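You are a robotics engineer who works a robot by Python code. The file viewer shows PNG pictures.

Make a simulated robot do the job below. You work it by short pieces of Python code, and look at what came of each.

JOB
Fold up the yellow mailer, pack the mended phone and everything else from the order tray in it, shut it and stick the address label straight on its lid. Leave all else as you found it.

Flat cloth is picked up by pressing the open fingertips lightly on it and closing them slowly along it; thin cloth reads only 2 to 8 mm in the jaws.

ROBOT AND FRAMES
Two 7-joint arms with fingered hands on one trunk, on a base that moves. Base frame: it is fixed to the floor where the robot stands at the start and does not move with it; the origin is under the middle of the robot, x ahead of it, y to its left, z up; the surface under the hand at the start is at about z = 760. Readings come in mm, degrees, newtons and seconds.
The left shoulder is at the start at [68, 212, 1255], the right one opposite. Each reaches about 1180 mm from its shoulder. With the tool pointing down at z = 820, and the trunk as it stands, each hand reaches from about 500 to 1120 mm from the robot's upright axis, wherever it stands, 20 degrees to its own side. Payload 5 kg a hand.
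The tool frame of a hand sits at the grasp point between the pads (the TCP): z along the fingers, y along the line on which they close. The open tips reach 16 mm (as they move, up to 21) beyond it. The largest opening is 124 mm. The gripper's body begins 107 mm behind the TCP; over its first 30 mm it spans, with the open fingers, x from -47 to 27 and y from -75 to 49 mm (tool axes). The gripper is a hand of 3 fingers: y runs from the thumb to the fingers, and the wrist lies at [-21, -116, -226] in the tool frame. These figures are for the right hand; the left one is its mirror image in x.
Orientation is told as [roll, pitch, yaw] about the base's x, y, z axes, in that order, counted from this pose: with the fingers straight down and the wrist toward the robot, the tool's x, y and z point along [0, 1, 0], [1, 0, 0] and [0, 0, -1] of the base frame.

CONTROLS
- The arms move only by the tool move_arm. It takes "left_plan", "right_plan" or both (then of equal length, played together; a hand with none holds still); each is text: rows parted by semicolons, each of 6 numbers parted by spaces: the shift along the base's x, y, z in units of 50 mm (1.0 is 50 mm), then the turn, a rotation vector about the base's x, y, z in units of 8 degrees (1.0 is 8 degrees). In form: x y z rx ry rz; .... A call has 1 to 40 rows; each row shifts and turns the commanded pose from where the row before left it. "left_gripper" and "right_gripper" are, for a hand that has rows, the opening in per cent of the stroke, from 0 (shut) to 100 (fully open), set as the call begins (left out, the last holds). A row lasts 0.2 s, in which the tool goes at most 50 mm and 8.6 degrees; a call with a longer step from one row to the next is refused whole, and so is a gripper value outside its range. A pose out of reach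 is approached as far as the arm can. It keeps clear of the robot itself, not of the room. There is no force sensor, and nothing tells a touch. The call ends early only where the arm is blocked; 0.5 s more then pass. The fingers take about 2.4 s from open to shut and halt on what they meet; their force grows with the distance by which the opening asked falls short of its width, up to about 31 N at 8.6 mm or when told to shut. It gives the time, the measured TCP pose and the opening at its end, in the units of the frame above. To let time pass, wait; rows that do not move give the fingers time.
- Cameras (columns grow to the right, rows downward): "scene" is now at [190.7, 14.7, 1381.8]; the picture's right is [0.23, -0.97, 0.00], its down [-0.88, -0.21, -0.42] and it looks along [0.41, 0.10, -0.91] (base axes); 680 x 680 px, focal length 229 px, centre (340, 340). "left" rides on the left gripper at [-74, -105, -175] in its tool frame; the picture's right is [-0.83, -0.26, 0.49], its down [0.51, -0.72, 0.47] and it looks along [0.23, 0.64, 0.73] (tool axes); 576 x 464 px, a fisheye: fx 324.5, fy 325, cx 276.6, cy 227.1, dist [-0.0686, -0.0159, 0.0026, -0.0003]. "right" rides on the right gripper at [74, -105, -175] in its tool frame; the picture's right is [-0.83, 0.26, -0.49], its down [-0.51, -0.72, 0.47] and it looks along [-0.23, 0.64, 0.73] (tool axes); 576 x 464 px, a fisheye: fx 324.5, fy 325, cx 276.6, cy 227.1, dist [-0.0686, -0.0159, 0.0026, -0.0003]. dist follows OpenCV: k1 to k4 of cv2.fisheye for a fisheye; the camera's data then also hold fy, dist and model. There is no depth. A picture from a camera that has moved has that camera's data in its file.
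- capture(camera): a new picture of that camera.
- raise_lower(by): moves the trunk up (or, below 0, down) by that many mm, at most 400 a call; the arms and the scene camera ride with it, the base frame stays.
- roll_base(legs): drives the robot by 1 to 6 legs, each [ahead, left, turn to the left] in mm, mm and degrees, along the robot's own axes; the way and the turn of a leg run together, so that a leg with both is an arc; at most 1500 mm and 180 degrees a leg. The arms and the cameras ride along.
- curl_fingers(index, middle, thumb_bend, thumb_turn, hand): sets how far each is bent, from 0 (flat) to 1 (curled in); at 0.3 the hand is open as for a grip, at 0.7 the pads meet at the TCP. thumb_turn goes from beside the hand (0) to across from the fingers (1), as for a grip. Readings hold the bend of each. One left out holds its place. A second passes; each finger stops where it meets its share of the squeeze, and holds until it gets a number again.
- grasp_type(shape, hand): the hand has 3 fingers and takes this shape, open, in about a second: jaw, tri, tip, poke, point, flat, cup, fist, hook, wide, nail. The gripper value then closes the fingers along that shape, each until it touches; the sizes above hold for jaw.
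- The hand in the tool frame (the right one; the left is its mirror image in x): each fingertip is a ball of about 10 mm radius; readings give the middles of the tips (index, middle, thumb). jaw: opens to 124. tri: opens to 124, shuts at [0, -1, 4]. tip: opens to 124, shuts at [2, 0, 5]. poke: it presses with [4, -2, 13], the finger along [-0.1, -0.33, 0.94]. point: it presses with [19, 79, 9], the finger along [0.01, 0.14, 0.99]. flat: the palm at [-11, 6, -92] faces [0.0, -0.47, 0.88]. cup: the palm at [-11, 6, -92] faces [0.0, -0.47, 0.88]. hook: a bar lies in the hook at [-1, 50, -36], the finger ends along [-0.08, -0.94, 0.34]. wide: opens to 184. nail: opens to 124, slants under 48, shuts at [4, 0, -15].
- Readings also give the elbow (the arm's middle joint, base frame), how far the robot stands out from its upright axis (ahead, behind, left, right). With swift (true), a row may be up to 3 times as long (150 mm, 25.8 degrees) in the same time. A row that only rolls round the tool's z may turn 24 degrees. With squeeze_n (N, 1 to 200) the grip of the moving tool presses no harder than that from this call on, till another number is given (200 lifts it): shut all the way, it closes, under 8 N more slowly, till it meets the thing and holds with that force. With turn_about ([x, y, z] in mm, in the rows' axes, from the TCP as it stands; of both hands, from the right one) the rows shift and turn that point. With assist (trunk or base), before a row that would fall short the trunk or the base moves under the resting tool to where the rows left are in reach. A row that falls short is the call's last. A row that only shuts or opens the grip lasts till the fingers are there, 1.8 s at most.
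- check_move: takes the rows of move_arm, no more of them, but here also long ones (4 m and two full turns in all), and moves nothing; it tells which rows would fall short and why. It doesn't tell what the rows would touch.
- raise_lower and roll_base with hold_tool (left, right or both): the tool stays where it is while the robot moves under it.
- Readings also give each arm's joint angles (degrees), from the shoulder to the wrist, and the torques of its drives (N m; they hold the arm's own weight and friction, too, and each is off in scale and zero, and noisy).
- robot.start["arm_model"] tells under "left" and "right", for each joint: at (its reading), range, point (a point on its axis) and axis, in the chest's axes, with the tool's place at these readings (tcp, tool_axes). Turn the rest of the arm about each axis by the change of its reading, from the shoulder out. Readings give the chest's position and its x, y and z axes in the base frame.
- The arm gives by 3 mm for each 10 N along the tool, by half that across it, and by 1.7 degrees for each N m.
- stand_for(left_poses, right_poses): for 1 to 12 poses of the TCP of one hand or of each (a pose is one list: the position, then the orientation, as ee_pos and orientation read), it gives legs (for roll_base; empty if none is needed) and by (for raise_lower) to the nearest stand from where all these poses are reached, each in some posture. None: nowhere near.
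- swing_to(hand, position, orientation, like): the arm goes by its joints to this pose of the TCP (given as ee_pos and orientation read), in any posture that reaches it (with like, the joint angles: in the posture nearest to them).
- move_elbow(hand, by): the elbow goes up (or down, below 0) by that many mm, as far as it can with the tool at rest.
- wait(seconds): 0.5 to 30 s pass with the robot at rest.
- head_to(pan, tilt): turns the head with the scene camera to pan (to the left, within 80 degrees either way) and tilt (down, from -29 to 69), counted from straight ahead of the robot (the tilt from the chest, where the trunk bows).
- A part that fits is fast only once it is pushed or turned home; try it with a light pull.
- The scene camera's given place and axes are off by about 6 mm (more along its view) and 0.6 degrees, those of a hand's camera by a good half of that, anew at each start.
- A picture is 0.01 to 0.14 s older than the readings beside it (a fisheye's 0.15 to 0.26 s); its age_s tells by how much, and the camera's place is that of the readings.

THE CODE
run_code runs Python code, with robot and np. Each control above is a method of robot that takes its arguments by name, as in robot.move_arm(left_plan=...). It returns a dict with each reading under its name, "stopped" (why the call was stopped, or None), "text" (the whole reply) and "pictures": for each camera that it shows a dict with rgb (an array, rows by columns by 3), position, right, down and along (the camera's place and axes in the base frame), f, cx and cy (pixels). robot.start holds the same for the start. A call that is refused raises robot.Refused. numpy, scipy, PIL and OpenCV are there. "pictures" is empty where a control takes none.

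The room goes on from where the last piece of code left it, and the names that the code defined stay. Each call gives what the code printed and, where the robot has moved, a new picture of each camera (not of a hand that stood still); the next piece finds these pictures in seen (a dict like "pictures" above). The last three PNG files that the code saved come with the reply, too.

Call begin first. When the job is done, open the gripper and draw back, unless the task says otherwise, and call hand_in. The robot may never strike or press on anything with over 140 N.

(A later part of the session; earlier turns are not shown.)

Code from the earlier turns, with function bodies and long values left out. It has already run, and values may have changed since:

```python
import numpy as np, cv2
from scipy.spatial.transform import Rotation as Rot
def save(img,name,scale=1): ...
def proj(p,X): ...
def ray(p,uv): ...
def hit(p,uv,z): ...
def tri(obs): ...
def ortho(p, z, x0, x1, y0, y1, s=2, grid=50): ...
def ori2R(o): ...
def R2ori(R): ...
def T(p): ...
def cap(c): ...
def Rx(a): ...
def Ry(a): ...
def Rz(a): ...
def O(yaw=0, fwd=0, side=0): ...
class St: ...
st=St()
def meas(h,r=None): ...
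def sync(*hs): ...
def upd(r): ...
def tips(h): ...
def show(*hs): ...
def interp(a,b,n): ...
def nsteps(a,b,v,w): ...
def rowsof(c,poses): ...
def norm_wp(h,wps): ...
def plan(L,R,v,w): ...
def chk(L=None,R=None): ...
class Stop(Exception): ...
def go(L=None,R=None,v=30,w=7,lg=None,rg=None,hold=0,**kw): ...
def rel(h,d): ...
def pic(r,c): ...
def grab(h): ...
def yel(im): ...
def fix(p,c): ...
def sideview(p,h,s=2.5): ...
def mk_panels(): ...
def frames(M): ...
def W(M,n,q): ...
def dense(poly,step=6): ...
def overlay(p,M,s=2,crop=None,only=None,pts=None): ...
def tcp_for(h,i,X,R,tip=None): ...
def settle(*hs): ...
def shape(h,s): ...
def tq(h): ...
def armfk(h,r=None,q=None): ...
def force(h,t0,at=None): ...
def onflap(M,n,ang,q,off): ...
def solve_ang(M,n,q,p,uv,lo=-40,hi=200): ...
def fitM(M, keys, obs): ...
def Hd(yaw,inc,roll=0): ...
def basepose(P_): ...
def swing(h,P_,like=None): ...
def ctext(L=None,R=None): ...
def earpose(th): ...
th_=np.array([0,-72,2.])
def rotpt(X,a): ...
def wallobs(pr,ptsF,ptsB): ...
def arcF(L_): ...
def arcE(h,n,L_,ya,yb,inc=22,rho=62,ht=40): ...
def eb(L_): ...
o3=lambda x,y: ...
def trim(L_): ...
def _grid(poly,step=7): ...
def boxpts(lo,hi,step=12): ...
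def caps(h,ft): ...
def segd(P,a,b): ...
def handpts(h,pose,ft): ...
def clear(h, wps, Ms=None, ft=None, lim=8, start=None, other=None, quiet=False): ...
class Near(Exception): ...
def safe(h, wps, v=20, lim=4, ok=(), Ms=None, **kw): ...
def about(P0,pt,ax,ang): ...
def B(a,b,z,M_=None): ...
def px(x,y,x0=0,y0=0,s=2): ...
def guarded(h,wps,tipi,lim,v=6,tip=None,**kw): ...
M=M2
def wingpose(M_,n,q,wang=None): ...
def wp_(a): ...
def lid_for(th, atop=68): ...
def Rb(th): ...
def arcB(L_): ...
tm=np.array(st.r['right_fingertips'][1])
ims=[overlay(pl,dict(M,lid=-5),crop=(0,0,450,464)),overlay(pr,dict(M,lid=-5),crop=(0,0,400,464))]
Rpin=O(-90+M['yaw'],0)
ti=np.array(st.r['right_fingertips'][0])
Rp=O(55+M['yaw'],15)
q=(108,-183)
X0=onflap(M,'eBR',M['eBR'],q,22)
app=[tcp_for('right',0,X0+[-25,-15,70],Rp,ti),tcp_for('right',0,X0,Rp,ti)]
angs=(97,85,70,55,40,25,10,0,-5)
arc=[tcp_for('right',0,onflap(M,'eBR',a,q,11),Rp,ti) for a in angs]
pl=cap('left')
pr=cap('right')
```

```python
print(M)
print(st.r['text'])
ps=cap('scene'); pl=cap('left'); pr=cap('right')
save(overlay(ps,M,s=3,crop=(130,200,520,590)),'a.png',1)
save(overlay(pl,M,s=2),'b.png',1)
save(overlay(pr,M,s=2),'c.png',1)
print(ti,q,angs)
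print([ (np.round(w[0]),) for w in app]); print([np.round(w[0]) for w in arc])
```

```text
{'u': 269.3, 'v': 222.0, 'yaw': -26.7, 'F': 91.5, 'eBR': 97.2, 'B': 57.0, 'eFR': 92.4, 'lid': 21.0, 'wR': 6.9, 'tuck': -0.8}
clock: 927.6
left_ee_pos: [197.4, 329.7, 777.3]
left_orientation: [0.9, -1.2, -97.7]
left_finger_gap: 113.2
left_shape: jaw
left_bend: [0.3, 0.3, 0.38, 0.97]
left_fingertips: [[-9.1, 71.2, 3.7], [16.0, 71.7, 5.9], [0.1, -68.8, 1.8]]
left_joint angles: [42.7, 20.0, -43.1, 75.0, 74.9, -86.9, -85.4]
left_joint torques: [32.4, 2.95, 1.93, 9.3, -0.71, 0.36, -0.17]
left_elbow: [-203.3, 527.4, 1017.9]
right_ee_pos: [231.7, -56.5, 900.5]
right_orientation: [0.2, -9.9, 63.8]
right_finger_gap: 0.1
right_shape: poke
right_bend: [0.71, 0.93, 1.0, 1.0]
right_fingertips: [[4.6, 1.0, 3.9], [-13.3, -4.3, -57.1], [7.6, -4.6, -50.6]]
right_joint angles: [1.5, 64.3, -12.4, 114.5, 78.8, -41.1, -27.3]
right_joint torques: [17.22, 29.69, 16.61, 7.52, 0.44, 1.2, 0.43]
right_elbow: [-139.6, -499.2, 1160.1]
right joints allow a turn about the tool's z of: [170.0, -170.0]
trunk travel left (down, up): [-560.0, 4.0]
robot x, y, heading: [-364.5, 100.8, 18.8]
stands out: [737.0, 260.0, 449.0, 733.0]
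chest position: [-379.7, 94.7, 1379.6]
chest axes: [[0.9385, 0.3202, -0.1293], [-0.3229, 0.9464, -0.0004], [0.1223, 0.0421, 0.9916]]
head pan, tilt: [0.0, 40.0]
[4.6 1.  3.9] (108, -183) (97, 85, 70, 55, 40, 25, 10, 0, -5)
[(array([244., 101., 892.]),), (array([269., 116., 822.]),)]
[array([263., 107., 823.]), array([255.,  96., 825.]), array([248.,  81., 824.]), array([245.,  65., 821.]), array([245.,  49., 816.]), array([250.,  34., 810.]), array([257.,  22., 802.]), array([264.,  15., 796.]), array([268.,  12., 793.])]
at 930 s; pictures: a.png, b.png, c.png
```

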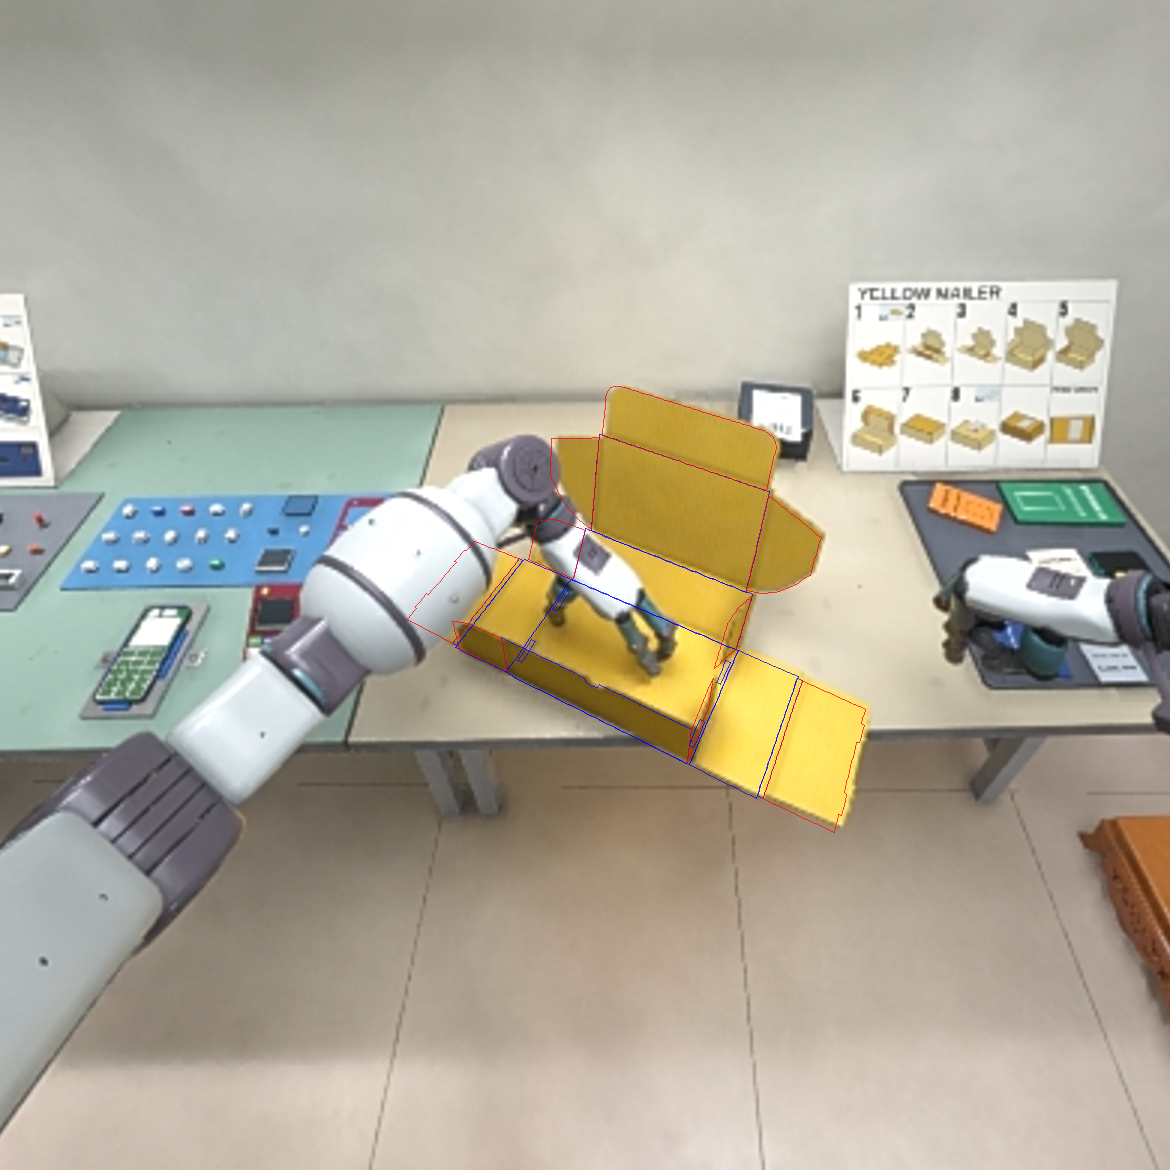

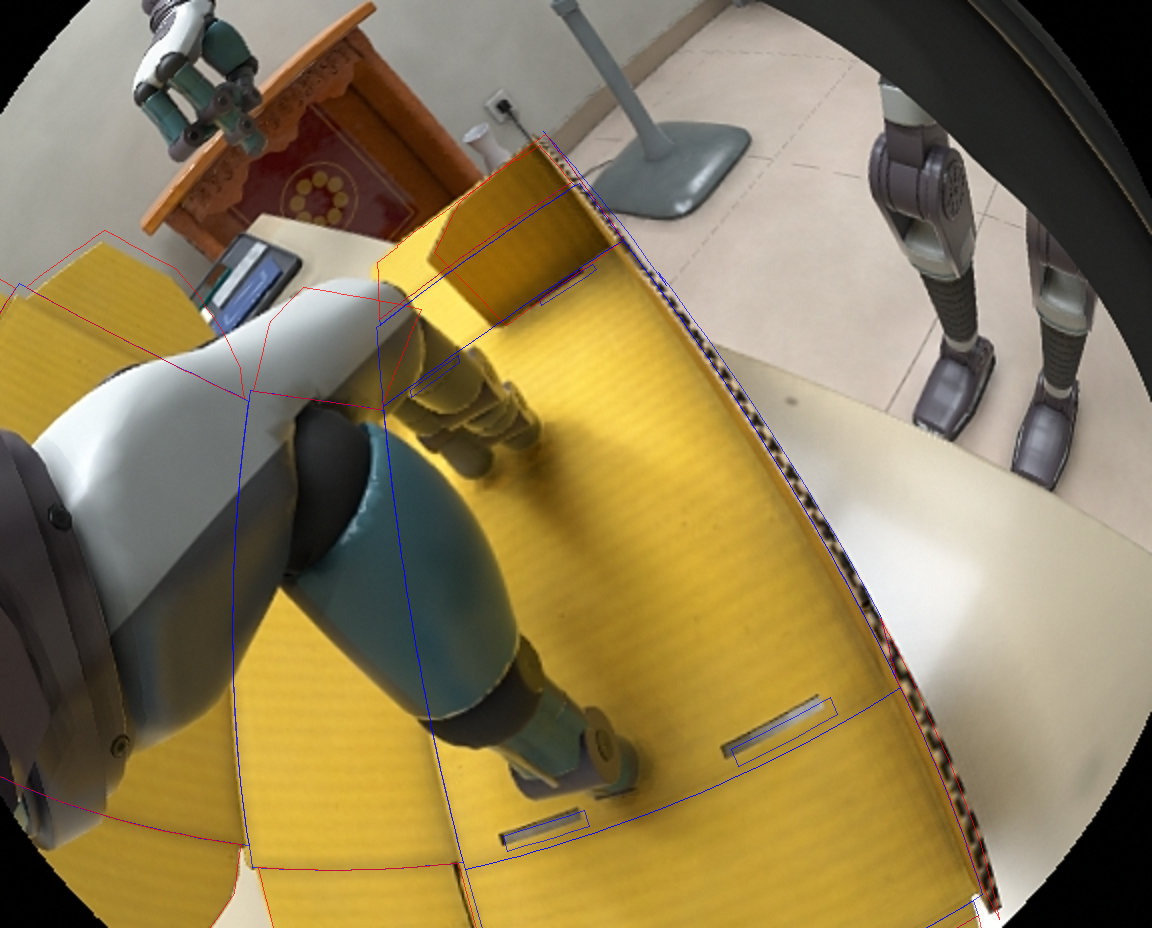

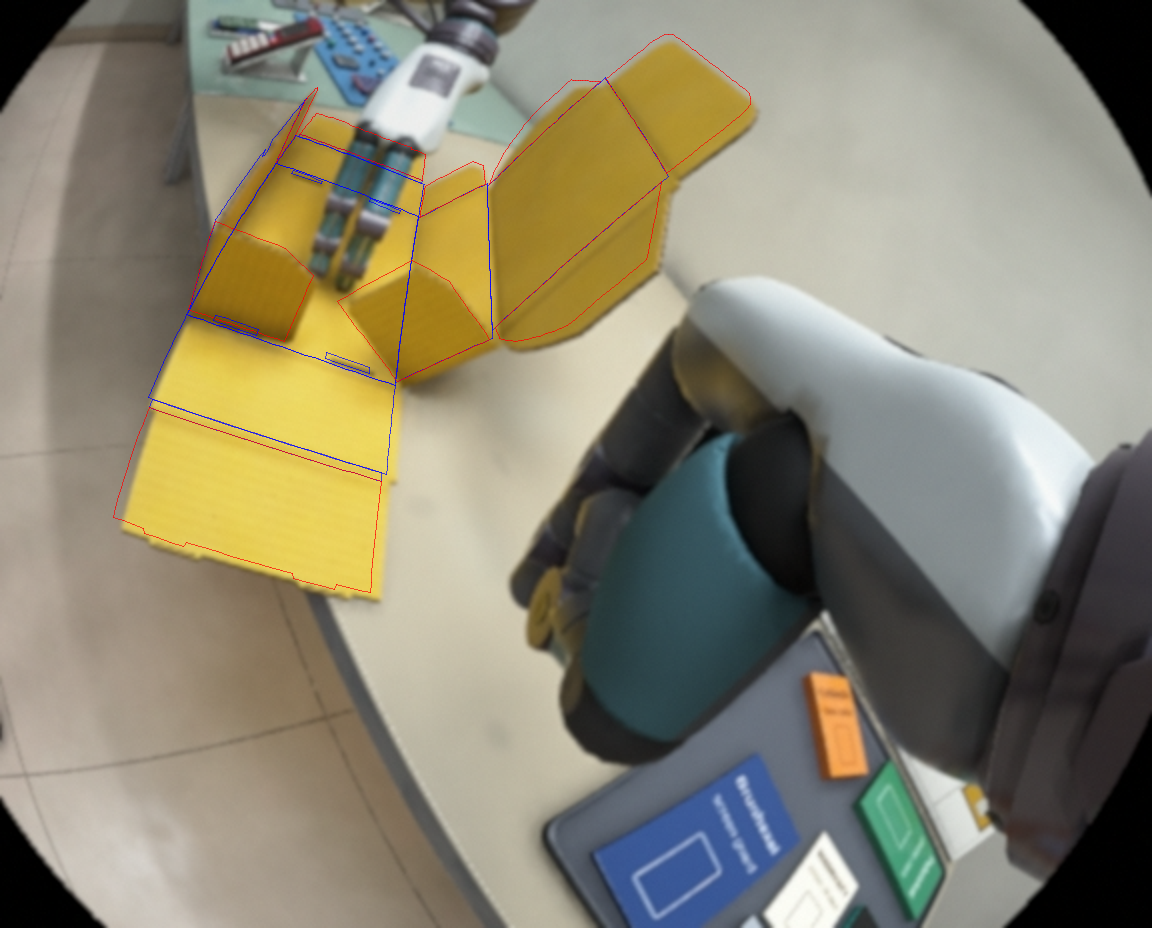

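```python
M.update(u=270.5,v=220.5,yaw=-26.3)
safe('right',app,v=20,lim=3)
show('right')
pr=cap('right'); pl=cap('left')
save(overlay(pr,M,s=2),'c.png',1); save(overlay(pl,M,s=2),'b.png',1)
```

```text
right pos [268.  115.8 819.6] err [-1.1 -0.5 -2.8] rerr [-0.2 -0.1  0. ] gap 0.1 tips [[267.5, 120.7, 816.1], [257.6, 95.2, 873.7], [248.9, 114.3, 867.3]] q [11.7, 28.7, -26.8, 112.5, 22.3, -49.8, 7.1] elb [-243.1 -214.1  950.5]
at 936 s; pictures: scene, right, c.png, b.png
```

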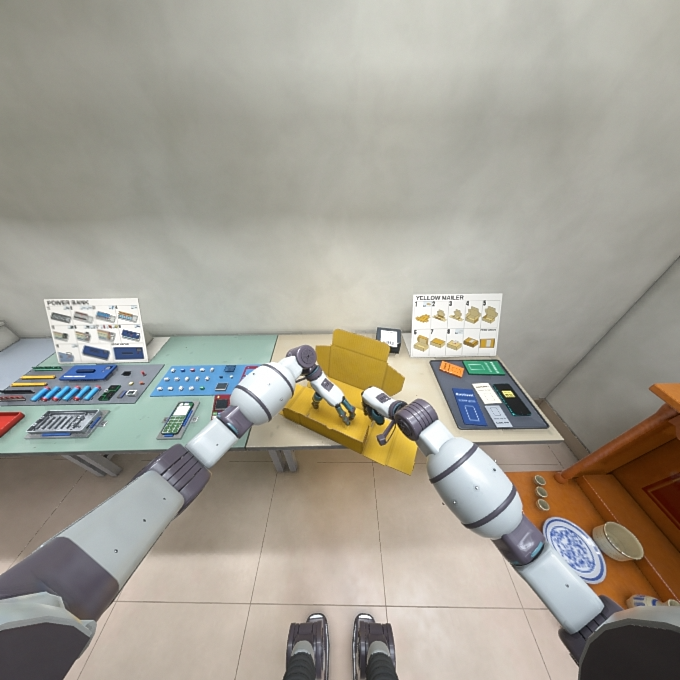

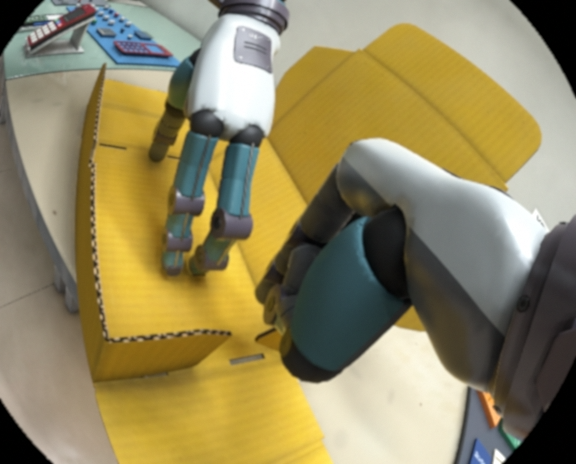

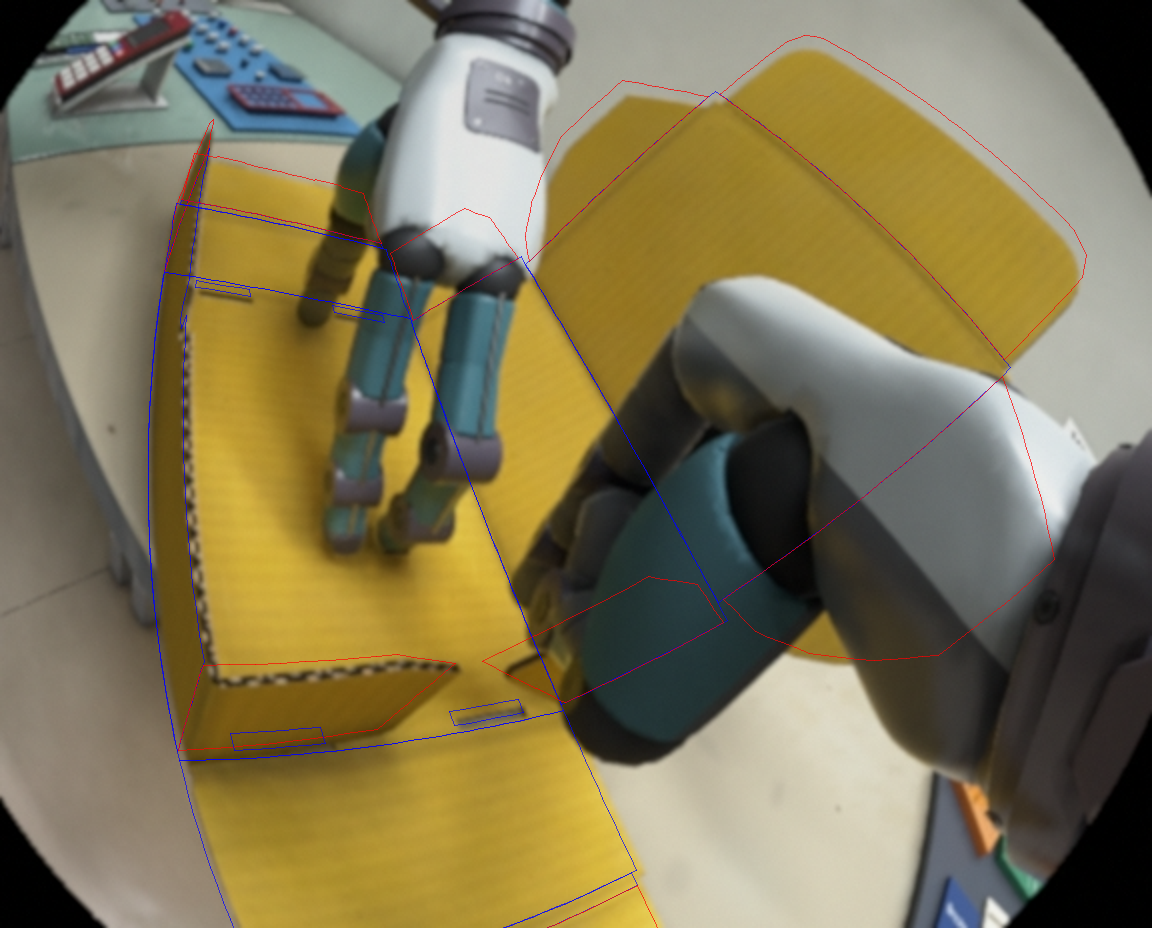

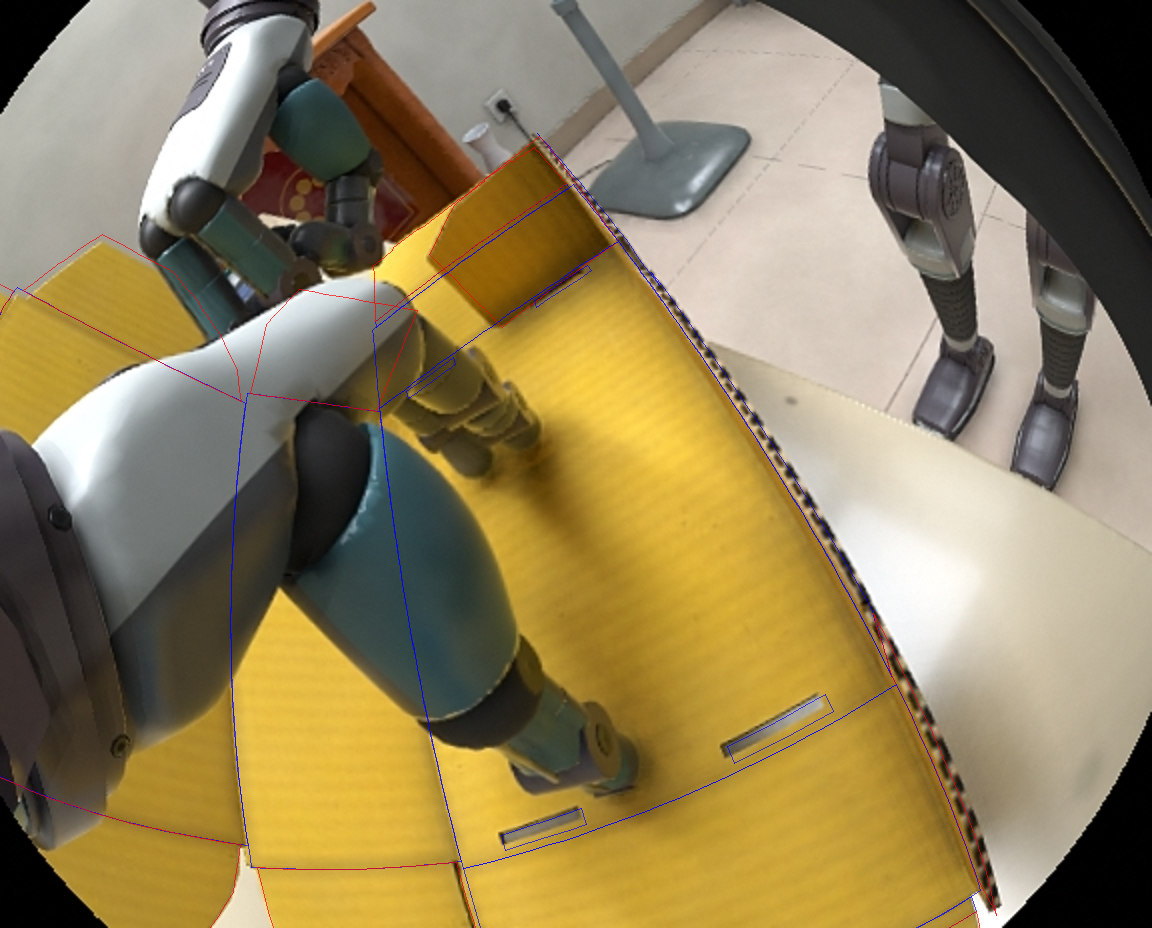

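```python
ok=guarded('right',arc[:-1],0,7,v=6,tip=ti)
show('right')
ps=cap('scene'); pl=cap('left'); pr=cap('right')
M2=dict(M,eBR=0)
save(overlay(ps,M2,s=3,crop=(230,280,470,500)),'a.png',1)
save(overlay(pr,M2,s=2),'c.png',1); save(overlay(pl,M2,s=2),'b.png',1)
```

```text
[-1.1 -0.3 -1.4] [0.4 0.2 1. ] [ 1.4 -0.8 -0.7] [ 0.1 -0.9 -0.3] [0.5 0.3 0.4] [ 1.7 -1.9  2.1] [ 3.  -0.8  0.6] [ 2.5 -0.6  0.6] 
right pos [265.3  14.6 796.4] err [ 1.4 -0.5  0.6] rerr [-0.2  0.1  0.1] gap 0.1 tips [[266.0, 19.4, 792.9], [255.2, -5.2, 851.1], [246.4, 13.1, 844.1]] q [8.6, 38.7, -23.3, 109.6, 33.5, -40.6, 2.5] elb [-270.  -289.5  995.5]
at 946 s; pictures: scene, right, a.png, c.png, b.png
```

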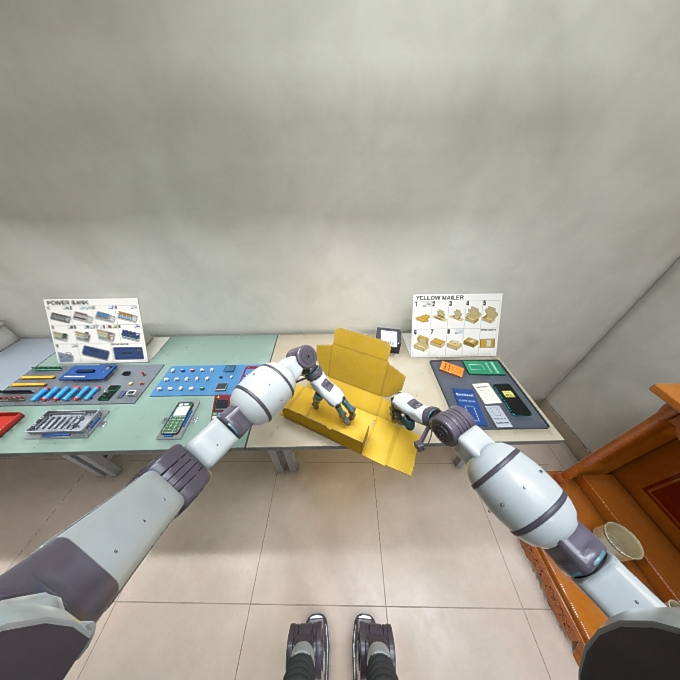

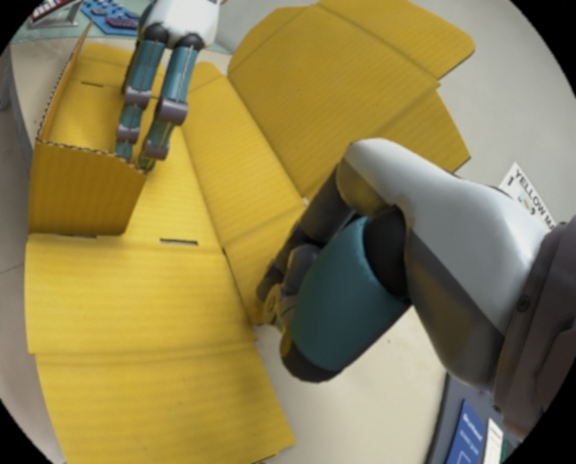

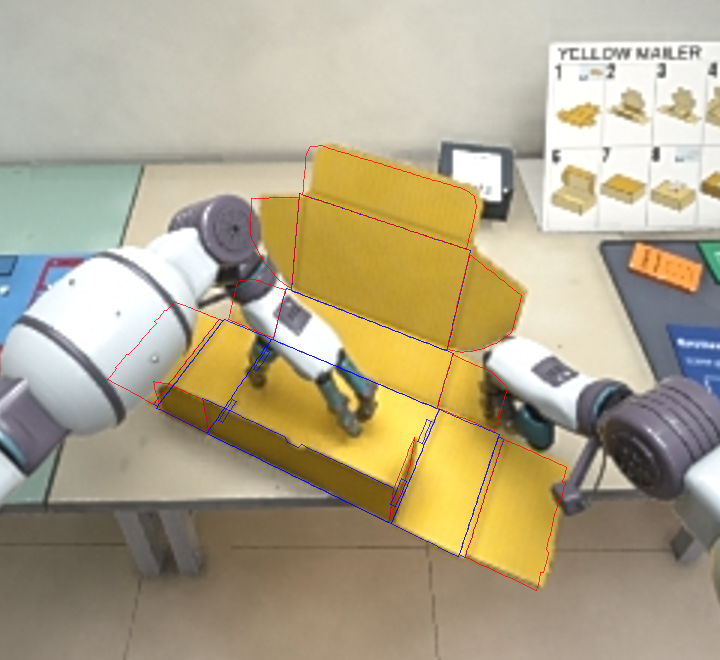

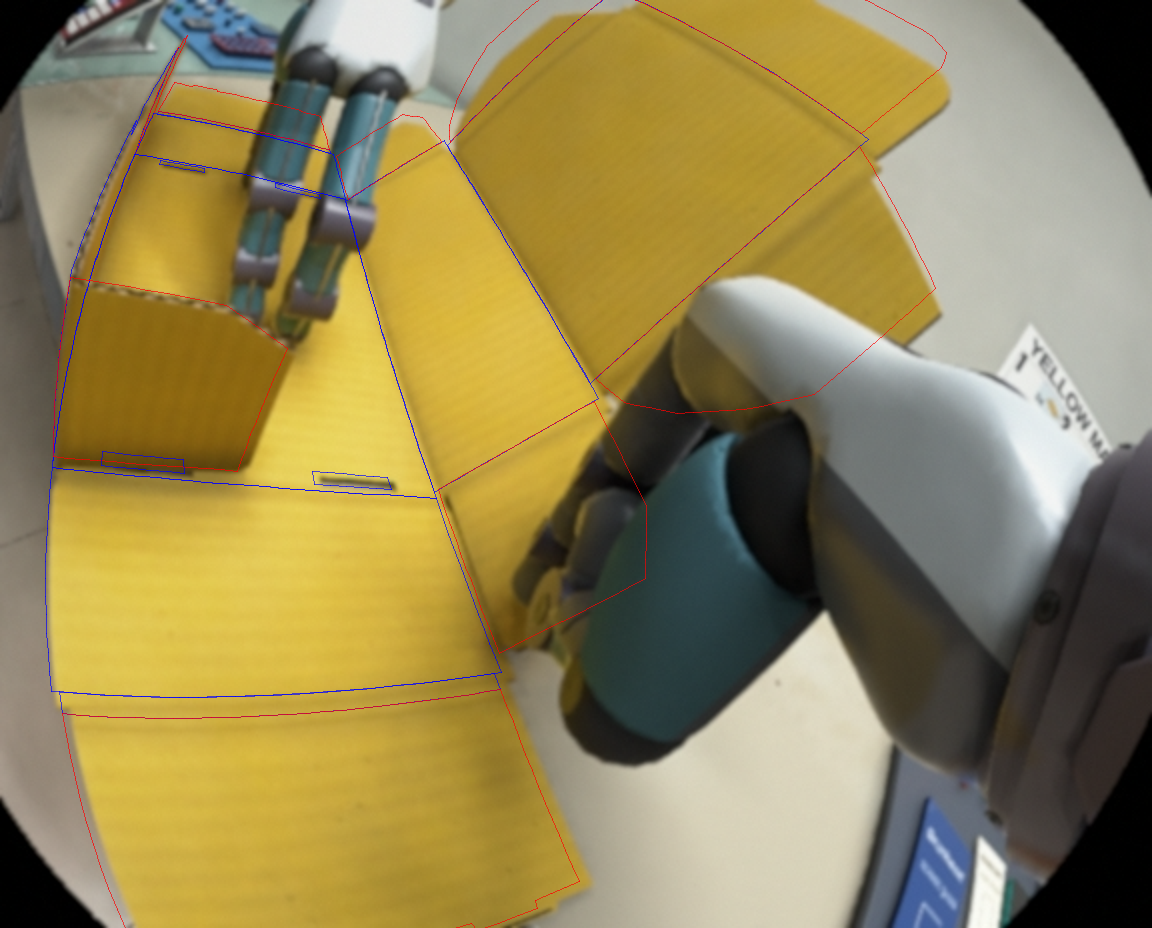

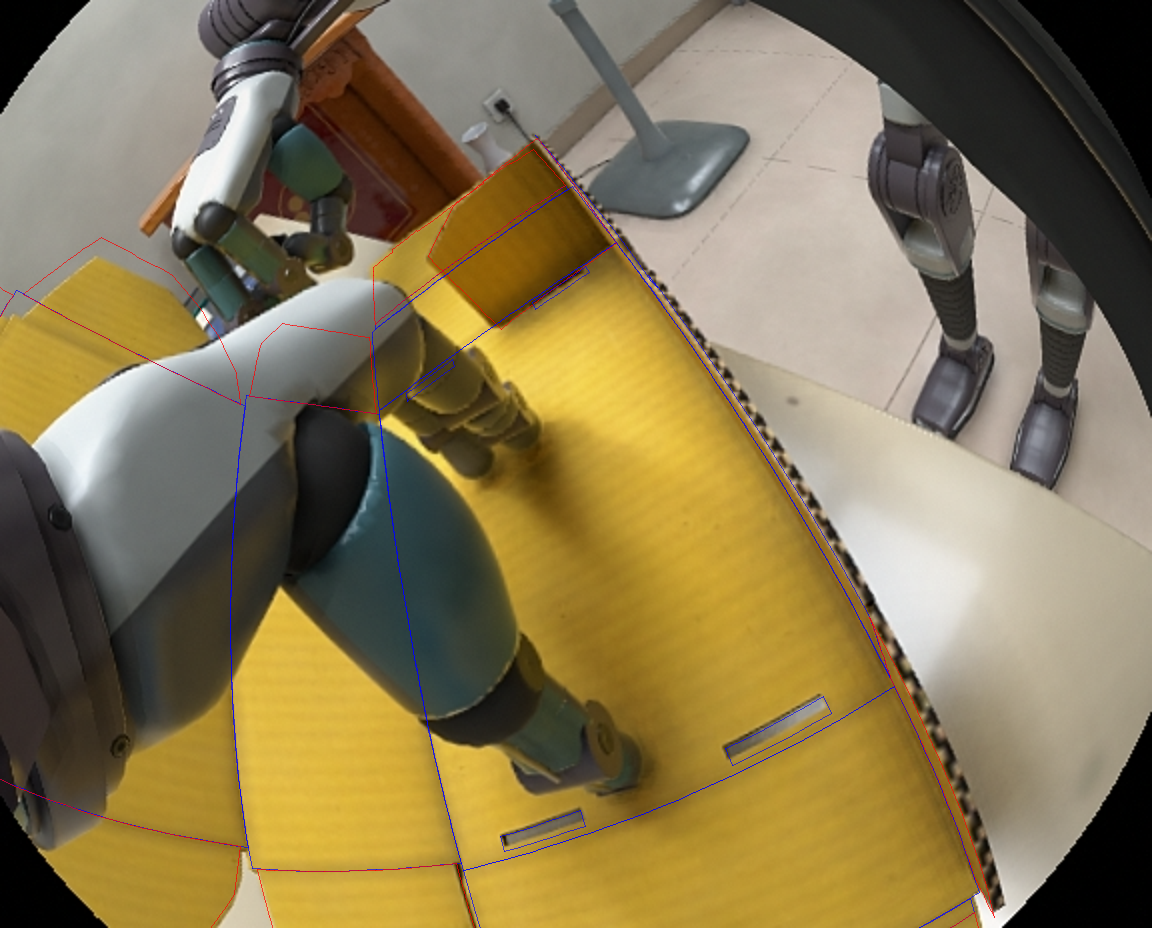

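```python
import inspect,dis
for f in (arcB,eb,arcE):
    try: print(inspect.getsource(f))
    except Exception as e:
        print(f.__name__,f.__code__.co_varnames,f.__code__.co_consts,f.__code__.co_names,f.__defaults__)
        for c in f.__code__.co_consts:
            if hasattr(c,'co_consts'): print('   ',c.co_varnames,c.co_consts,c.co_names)
print(np.round(Rb,2),tm,th_)
# decompose Rb
Q=Rb@O(0,35.4).T; print(Rot.from_matrix(Q).as_euler('ZYX',degrees=True))
go(R=rel('right',[-22,5,14]),v=6)
safe('right',[((190,-60,900),O(45,10))],v=20,lim=3,Ms=dict(M,eBR=8,B=54))
ps=cap('scene'); pl=cap('left'); pr=cap('right')
M.update(eBR=8,B=54)
save(overlay(ps,M,s=3,crop=(230,280,470,500)),'a.png',1)
save(overlay(pr,M,s=2),'c.png',1)
```

```text
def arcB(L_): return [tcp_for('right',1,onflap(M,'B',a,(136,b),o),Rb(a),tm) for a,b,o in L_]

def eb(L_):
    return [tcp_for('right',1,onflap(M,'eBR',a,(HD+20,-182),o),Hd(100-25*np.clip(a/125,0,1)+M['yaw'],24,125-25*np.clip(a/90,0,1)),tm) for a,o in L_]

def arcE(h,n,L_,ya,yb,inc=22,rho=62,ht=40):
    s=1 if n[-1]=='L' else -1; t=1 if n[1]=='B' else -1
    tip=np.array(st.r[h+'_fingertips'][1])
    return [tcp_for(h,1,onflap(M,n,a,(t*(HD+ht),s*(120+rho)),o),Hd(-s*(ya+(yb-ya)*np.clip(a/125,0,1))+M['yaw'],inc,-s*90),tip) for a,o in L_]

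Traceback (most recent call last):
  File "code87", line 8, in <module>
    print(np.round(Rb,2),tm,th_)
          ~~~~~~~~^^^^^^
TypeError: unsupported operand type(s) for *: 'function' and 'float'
at 946 s; pictures: none, as the robot has not moved
```

```python
print(tm,th_)
go(R=rel('right',[-22,5,14]),v=6)
M.update(eBR=8,B=54)
safe('right',[((190,-60,900),O(45,10))],v=20,lim=3)
ps=cap('scene'); pl=cap('left'); pr=cap('right')
save(overlay(ps,M,s=3,crop=(230,280,470,500)),'a.png',1)
save(overlay(pr,M,s=2),'c.png',1)
```

```text
[-15.7 131.6 -24.1] [  0. -72.   2.]
at 952 s; pictures: scene, right, a.png, c.png
```

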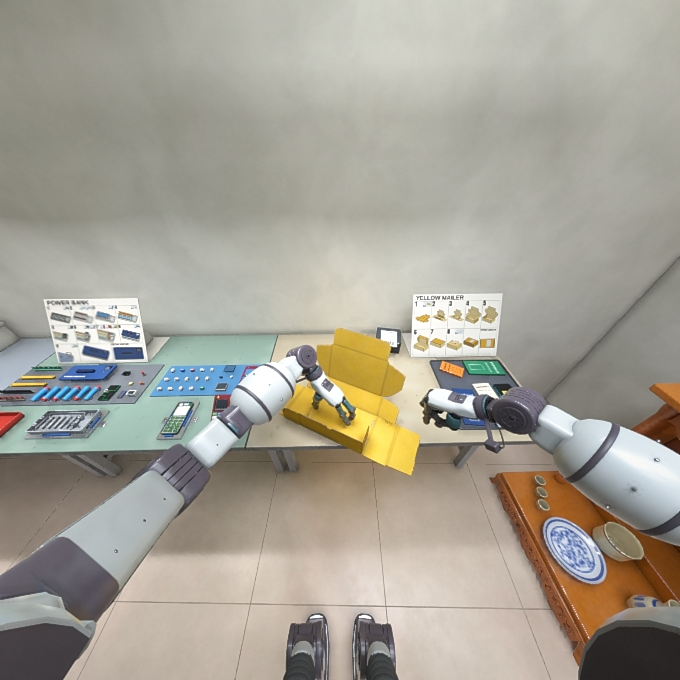

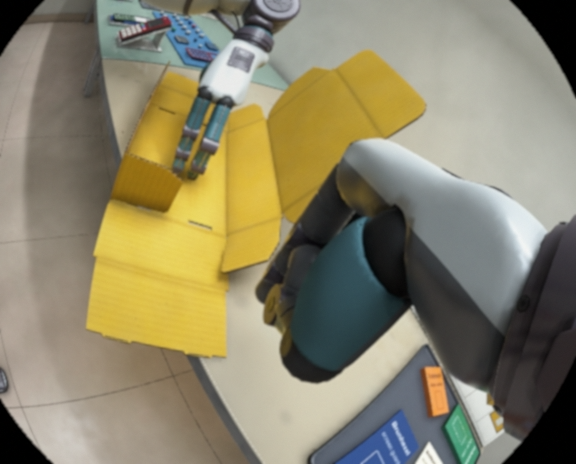

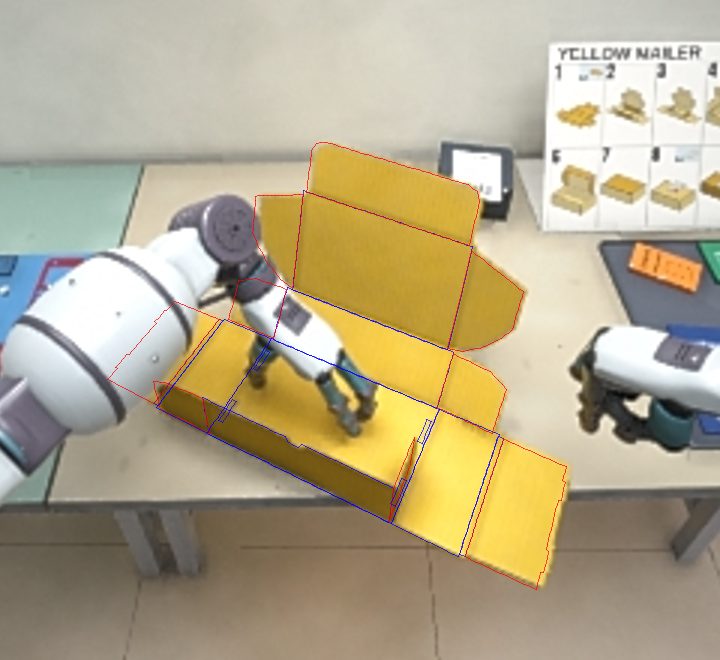

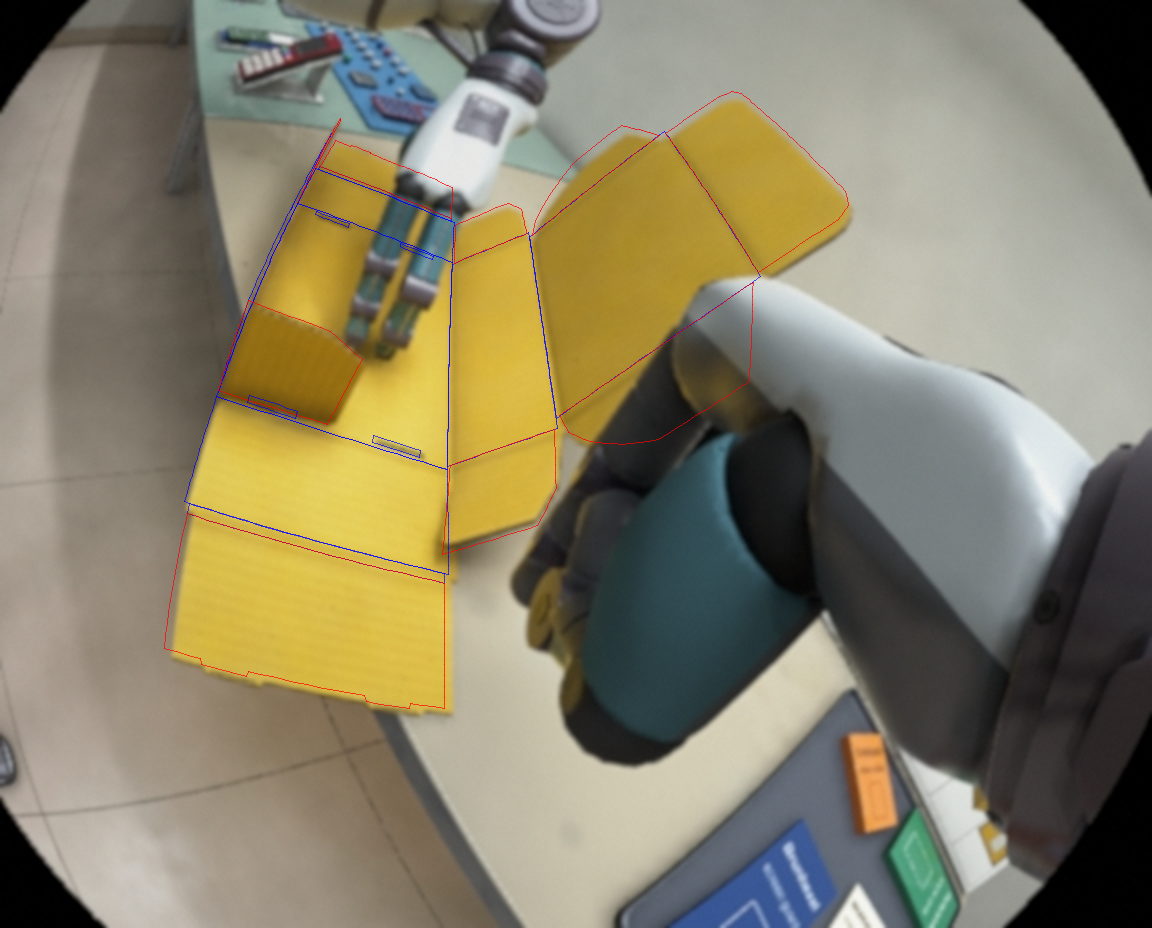

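```python
M.update(eBR=11,u=270,v=220.5,yaw=-26.5)
FT_flat=[[19,122,-27],[-15.7,131.6,-24.1],[45,5,-60]]
safe('right',[((170,-200,950),O(45,10))],v=25,lim=6)
shape('right','flat'); upd(robot.wait(seconds=1.5))
print(st.r['right_fingertips']); FT_flat=st.r['right_fingertips']
sync('right')
for b in (-20,-40,-60):
    print(b)
    L_=[(54,b,-20),(54,b,-12),(70,b,-11),(85,b,-11),(100,b,-11)]
    wps=arcB(L_); Ms=[dict(M,B=a) for a,_,_ in L_]
    clear('right',wps,Ms,lim=10)
P0=arcB([(54,-40,-24)])[0]
print(P0[0], 'tip',P0[0]+P0[1]@tm)
d=Rz(M['yaw'])@np.array([0,-1,0.])
pre=[(P0[0]+d*190+[0,0,110],P0[1]),(P0[0]+d*170+[0,0,50],P0[1]),(P0[0]+d*100+[0,0,12],P0[1]),P0]
clear('right',pre,M,lim=15); ctext(R=pre)
```

```text
[[15.9, 114.6, -25.9], [-14.7, 131.1, -24.1], [52.4, 68.7, -57.8]]
-20
right near: {'B/f1': (0, 1), 'lid/f1': (0, 1), 'eBR/f1': (4, 1), 'wR/f1': (0, 1), 'B/tip1': (1, 2), 'B/palm': (0, 1), 'lid/palm': (4, 1), 'eBR/palm': (0, 1), 'wR/palm': (-5, 1)}
-40
right near: {'B/f1': (0, 1), 'lid/f1': (1, 1), 'eBR/f1': (1, 1), 'wR/f1': (2, 1), 'B/tip1': (1, 2), 'eBR/palm': (3, 1), 'wR/palm': (1, 1)}
-60
right near: {'B/tip1': (1, 2), 'B/f1': (2, 1), 'lid/f1': (5, 1), 'eBR/f1': (3, 1), 'wR/f1': (7, 1), 'eBR/palm': (6, 1)}
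[356.4  64.3 913. ] tip [370.2 125.8 794. ]
right near: {'eBR/tip1': (8, 2), 'eBR/f1': (10, 3), 'B/tip1': (8, 3), 'lid/tip1': (12, 3), 'wR/tip1': (14, 3), 'B/f1': (10, 3), 'lid/f1': (13, 3), 'wR/f1': (14, 3), 'eBR/palm': (11, 3), 'wR/palm': (12, 3)}
every row is in reach
at 960 s; pictures: scene, right
```

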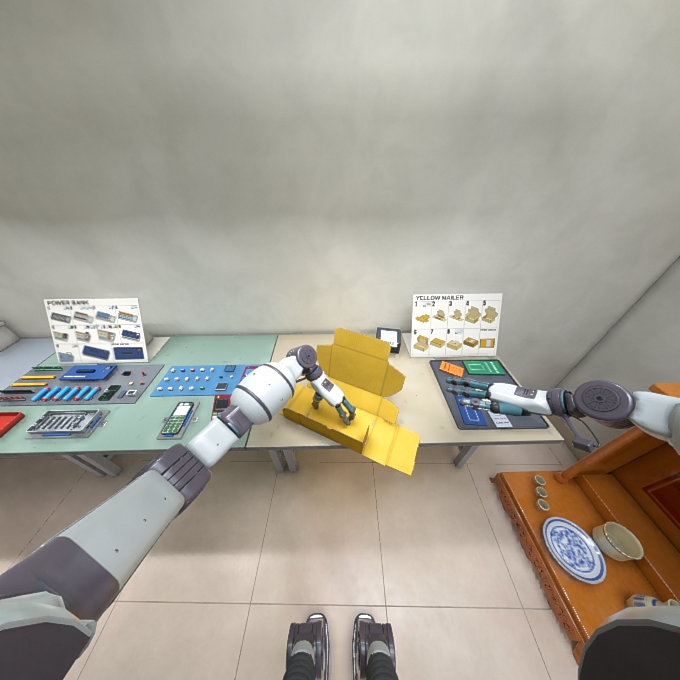

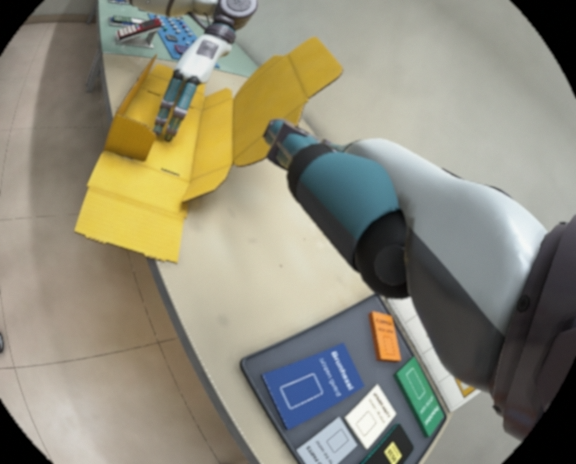

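```python
def Rb(th): return Hd(103+M['yaw'],16,175-(th-48)*0.3)
tm=np.array(st.r['right_fingertips'][1])
P0=arcB([(54,-50,-24)])[0]
d=Rz(M['yaw'])@np.array([0.15,-1,0.])
pre=[(P0[0]+d*190+[0,0,110],P0[1]),(P0[0]+d*170+[0,0,50],P0[1]),(P0[0]+d*100+[0,0,18],P0[1]),P0]
clear('right',pre,M,lim=15)
safe('right',pre[:3],v=25,lim=6)
show('right')
pr=cap('right'); ps=cap('scene')
save(overlay(pr,M,s=2,pts=tips('right')),'c.png',1); save(overlay(ps,M,s=3,crop=(230,280,520,500),pts=tips('right')),'a.png',1)
```

```text
right near: {'B/tip1': (13, 3), 'lid/tip1': (15, 3), 'eBR/tip1': (14, 3), 'B/f1': (14, 3)}
right pos [324.  -39.3 930.3] err [ 0.8  1.7 -0.2] rerr [0.3 0.1 0.1] gap 0.1 tips [[361.3, 5.6, 827.2], [335.2, 23.0, 812.1], [383.1, -53.3, 847.0]] q [25.3, 38.2, -24.7, 67.3, 139.0, -76.1, 67.5] elb [-157.7 -280.3 1018.7]
at 969 s; pictures: scene, right, c.png, a.png
```

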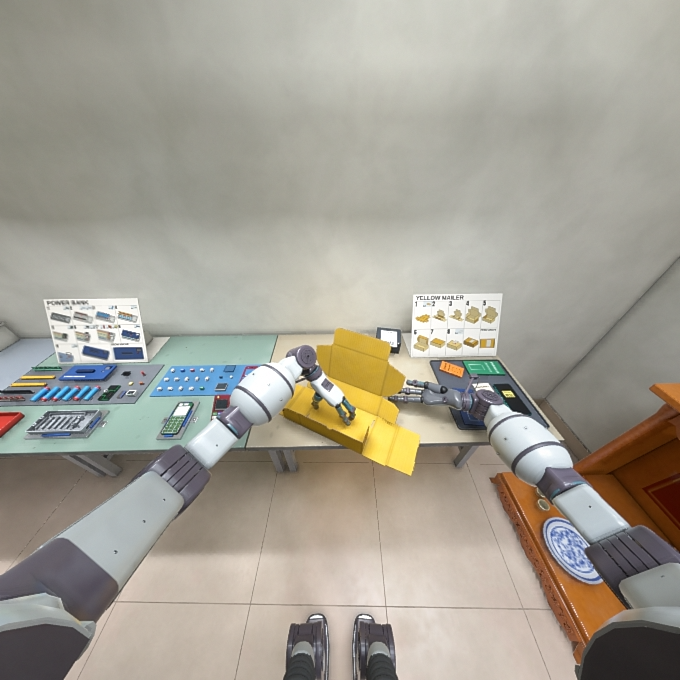

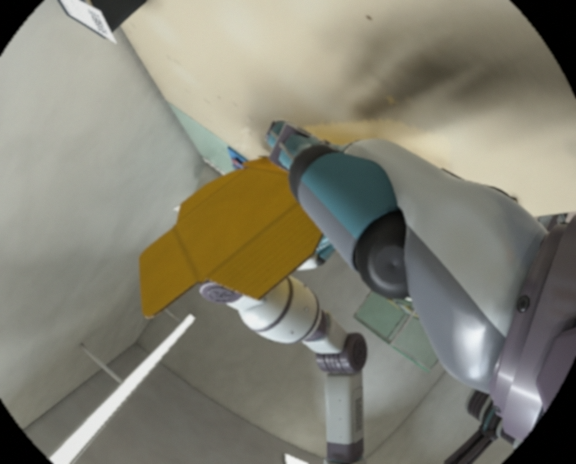

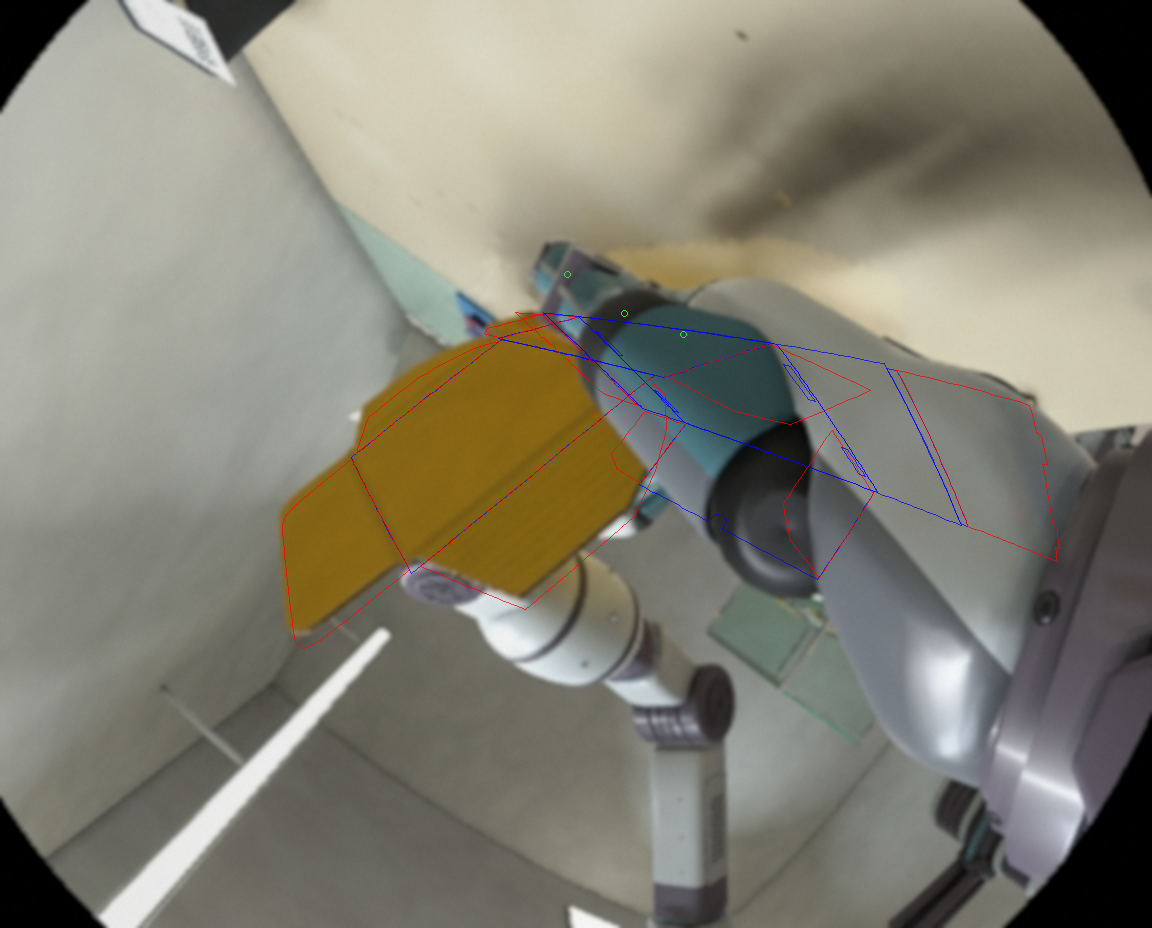

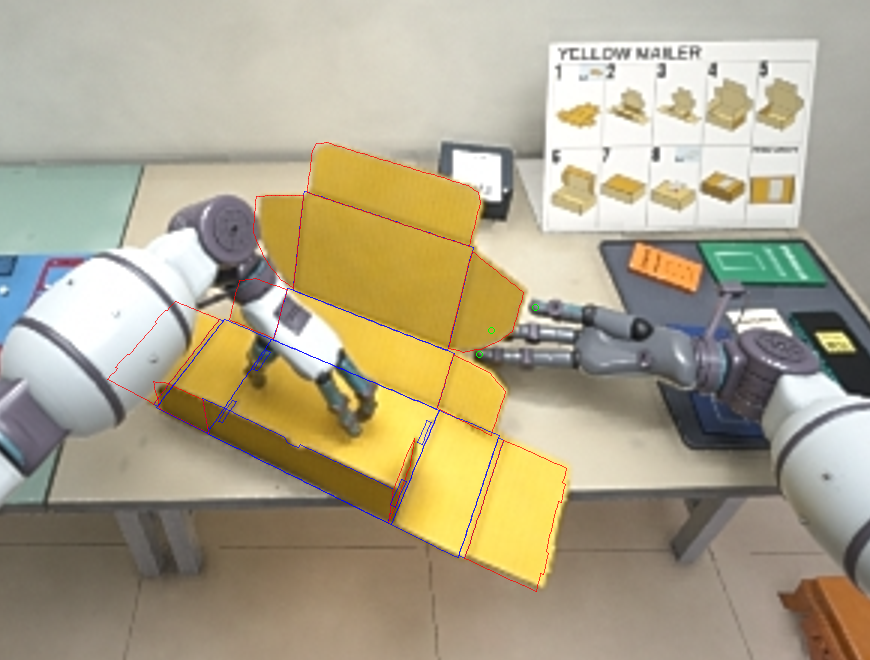

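```python
safe('right',pre[3:],v=12,lim=5)
ok=guarded('right',arcB([(54,-50,-14),(62,-50,-12),(72,-50,-12),(80,-50,-12),(88,-50,-12)]),1,9,v=5,tip=tm)
show()
pr=cap('right'); ps=cap('scene'); pl=cap('left')
M2=dict(M,B=86,lid=5)
save(overlay(pr,M2,s=2,pts=tips('right')),'c.png',1); save(overlay(ps,M2,s=3,crop=(230,280,520,500),pts=tips('right')),'a.png',1); save(overlay(pl,M2,s=2),'b.png',1)
```

```text
[ 0.9 -1.5 -0. ] [ 0.8  0.8 -0.9] [ 1.4  0.3 -1.9] [ 3.  -2.  -1.2] [ 5.5 -1.8 -1.4] 
left pos [294.  245.9 776.5] err [-1.8 -2.   9.5] rerr [-1.5 -0.1 -0.3] gap 113.7 tips [[253.6, 186.5, 774.3], [275.8, 174.8, 773.4], [324.0, 306.6, 773.4]] q [43.0, 20.0, -43.1, 75.3, 74.8, -87.1, -85.1] elb [ -20.   564.3 1015.7]
right pos [305.5  76.5 935. ] err [ 2.7  0.2 -1.2] rerr [-0.6 -0.7 -0.2] gap 0.1 tips [[358.9, 118.0, 837.6], [336.4, 132.4, 817.1], [379.0, 61.3, 864.4]] q [24.5, 34.1, -28.1, 76.3, 133.3, -67.5, 61.1] elb [-156.4 -250.8  996.2]
at 978 s; pictures: scene, right, c.png, a.png, b.png
```

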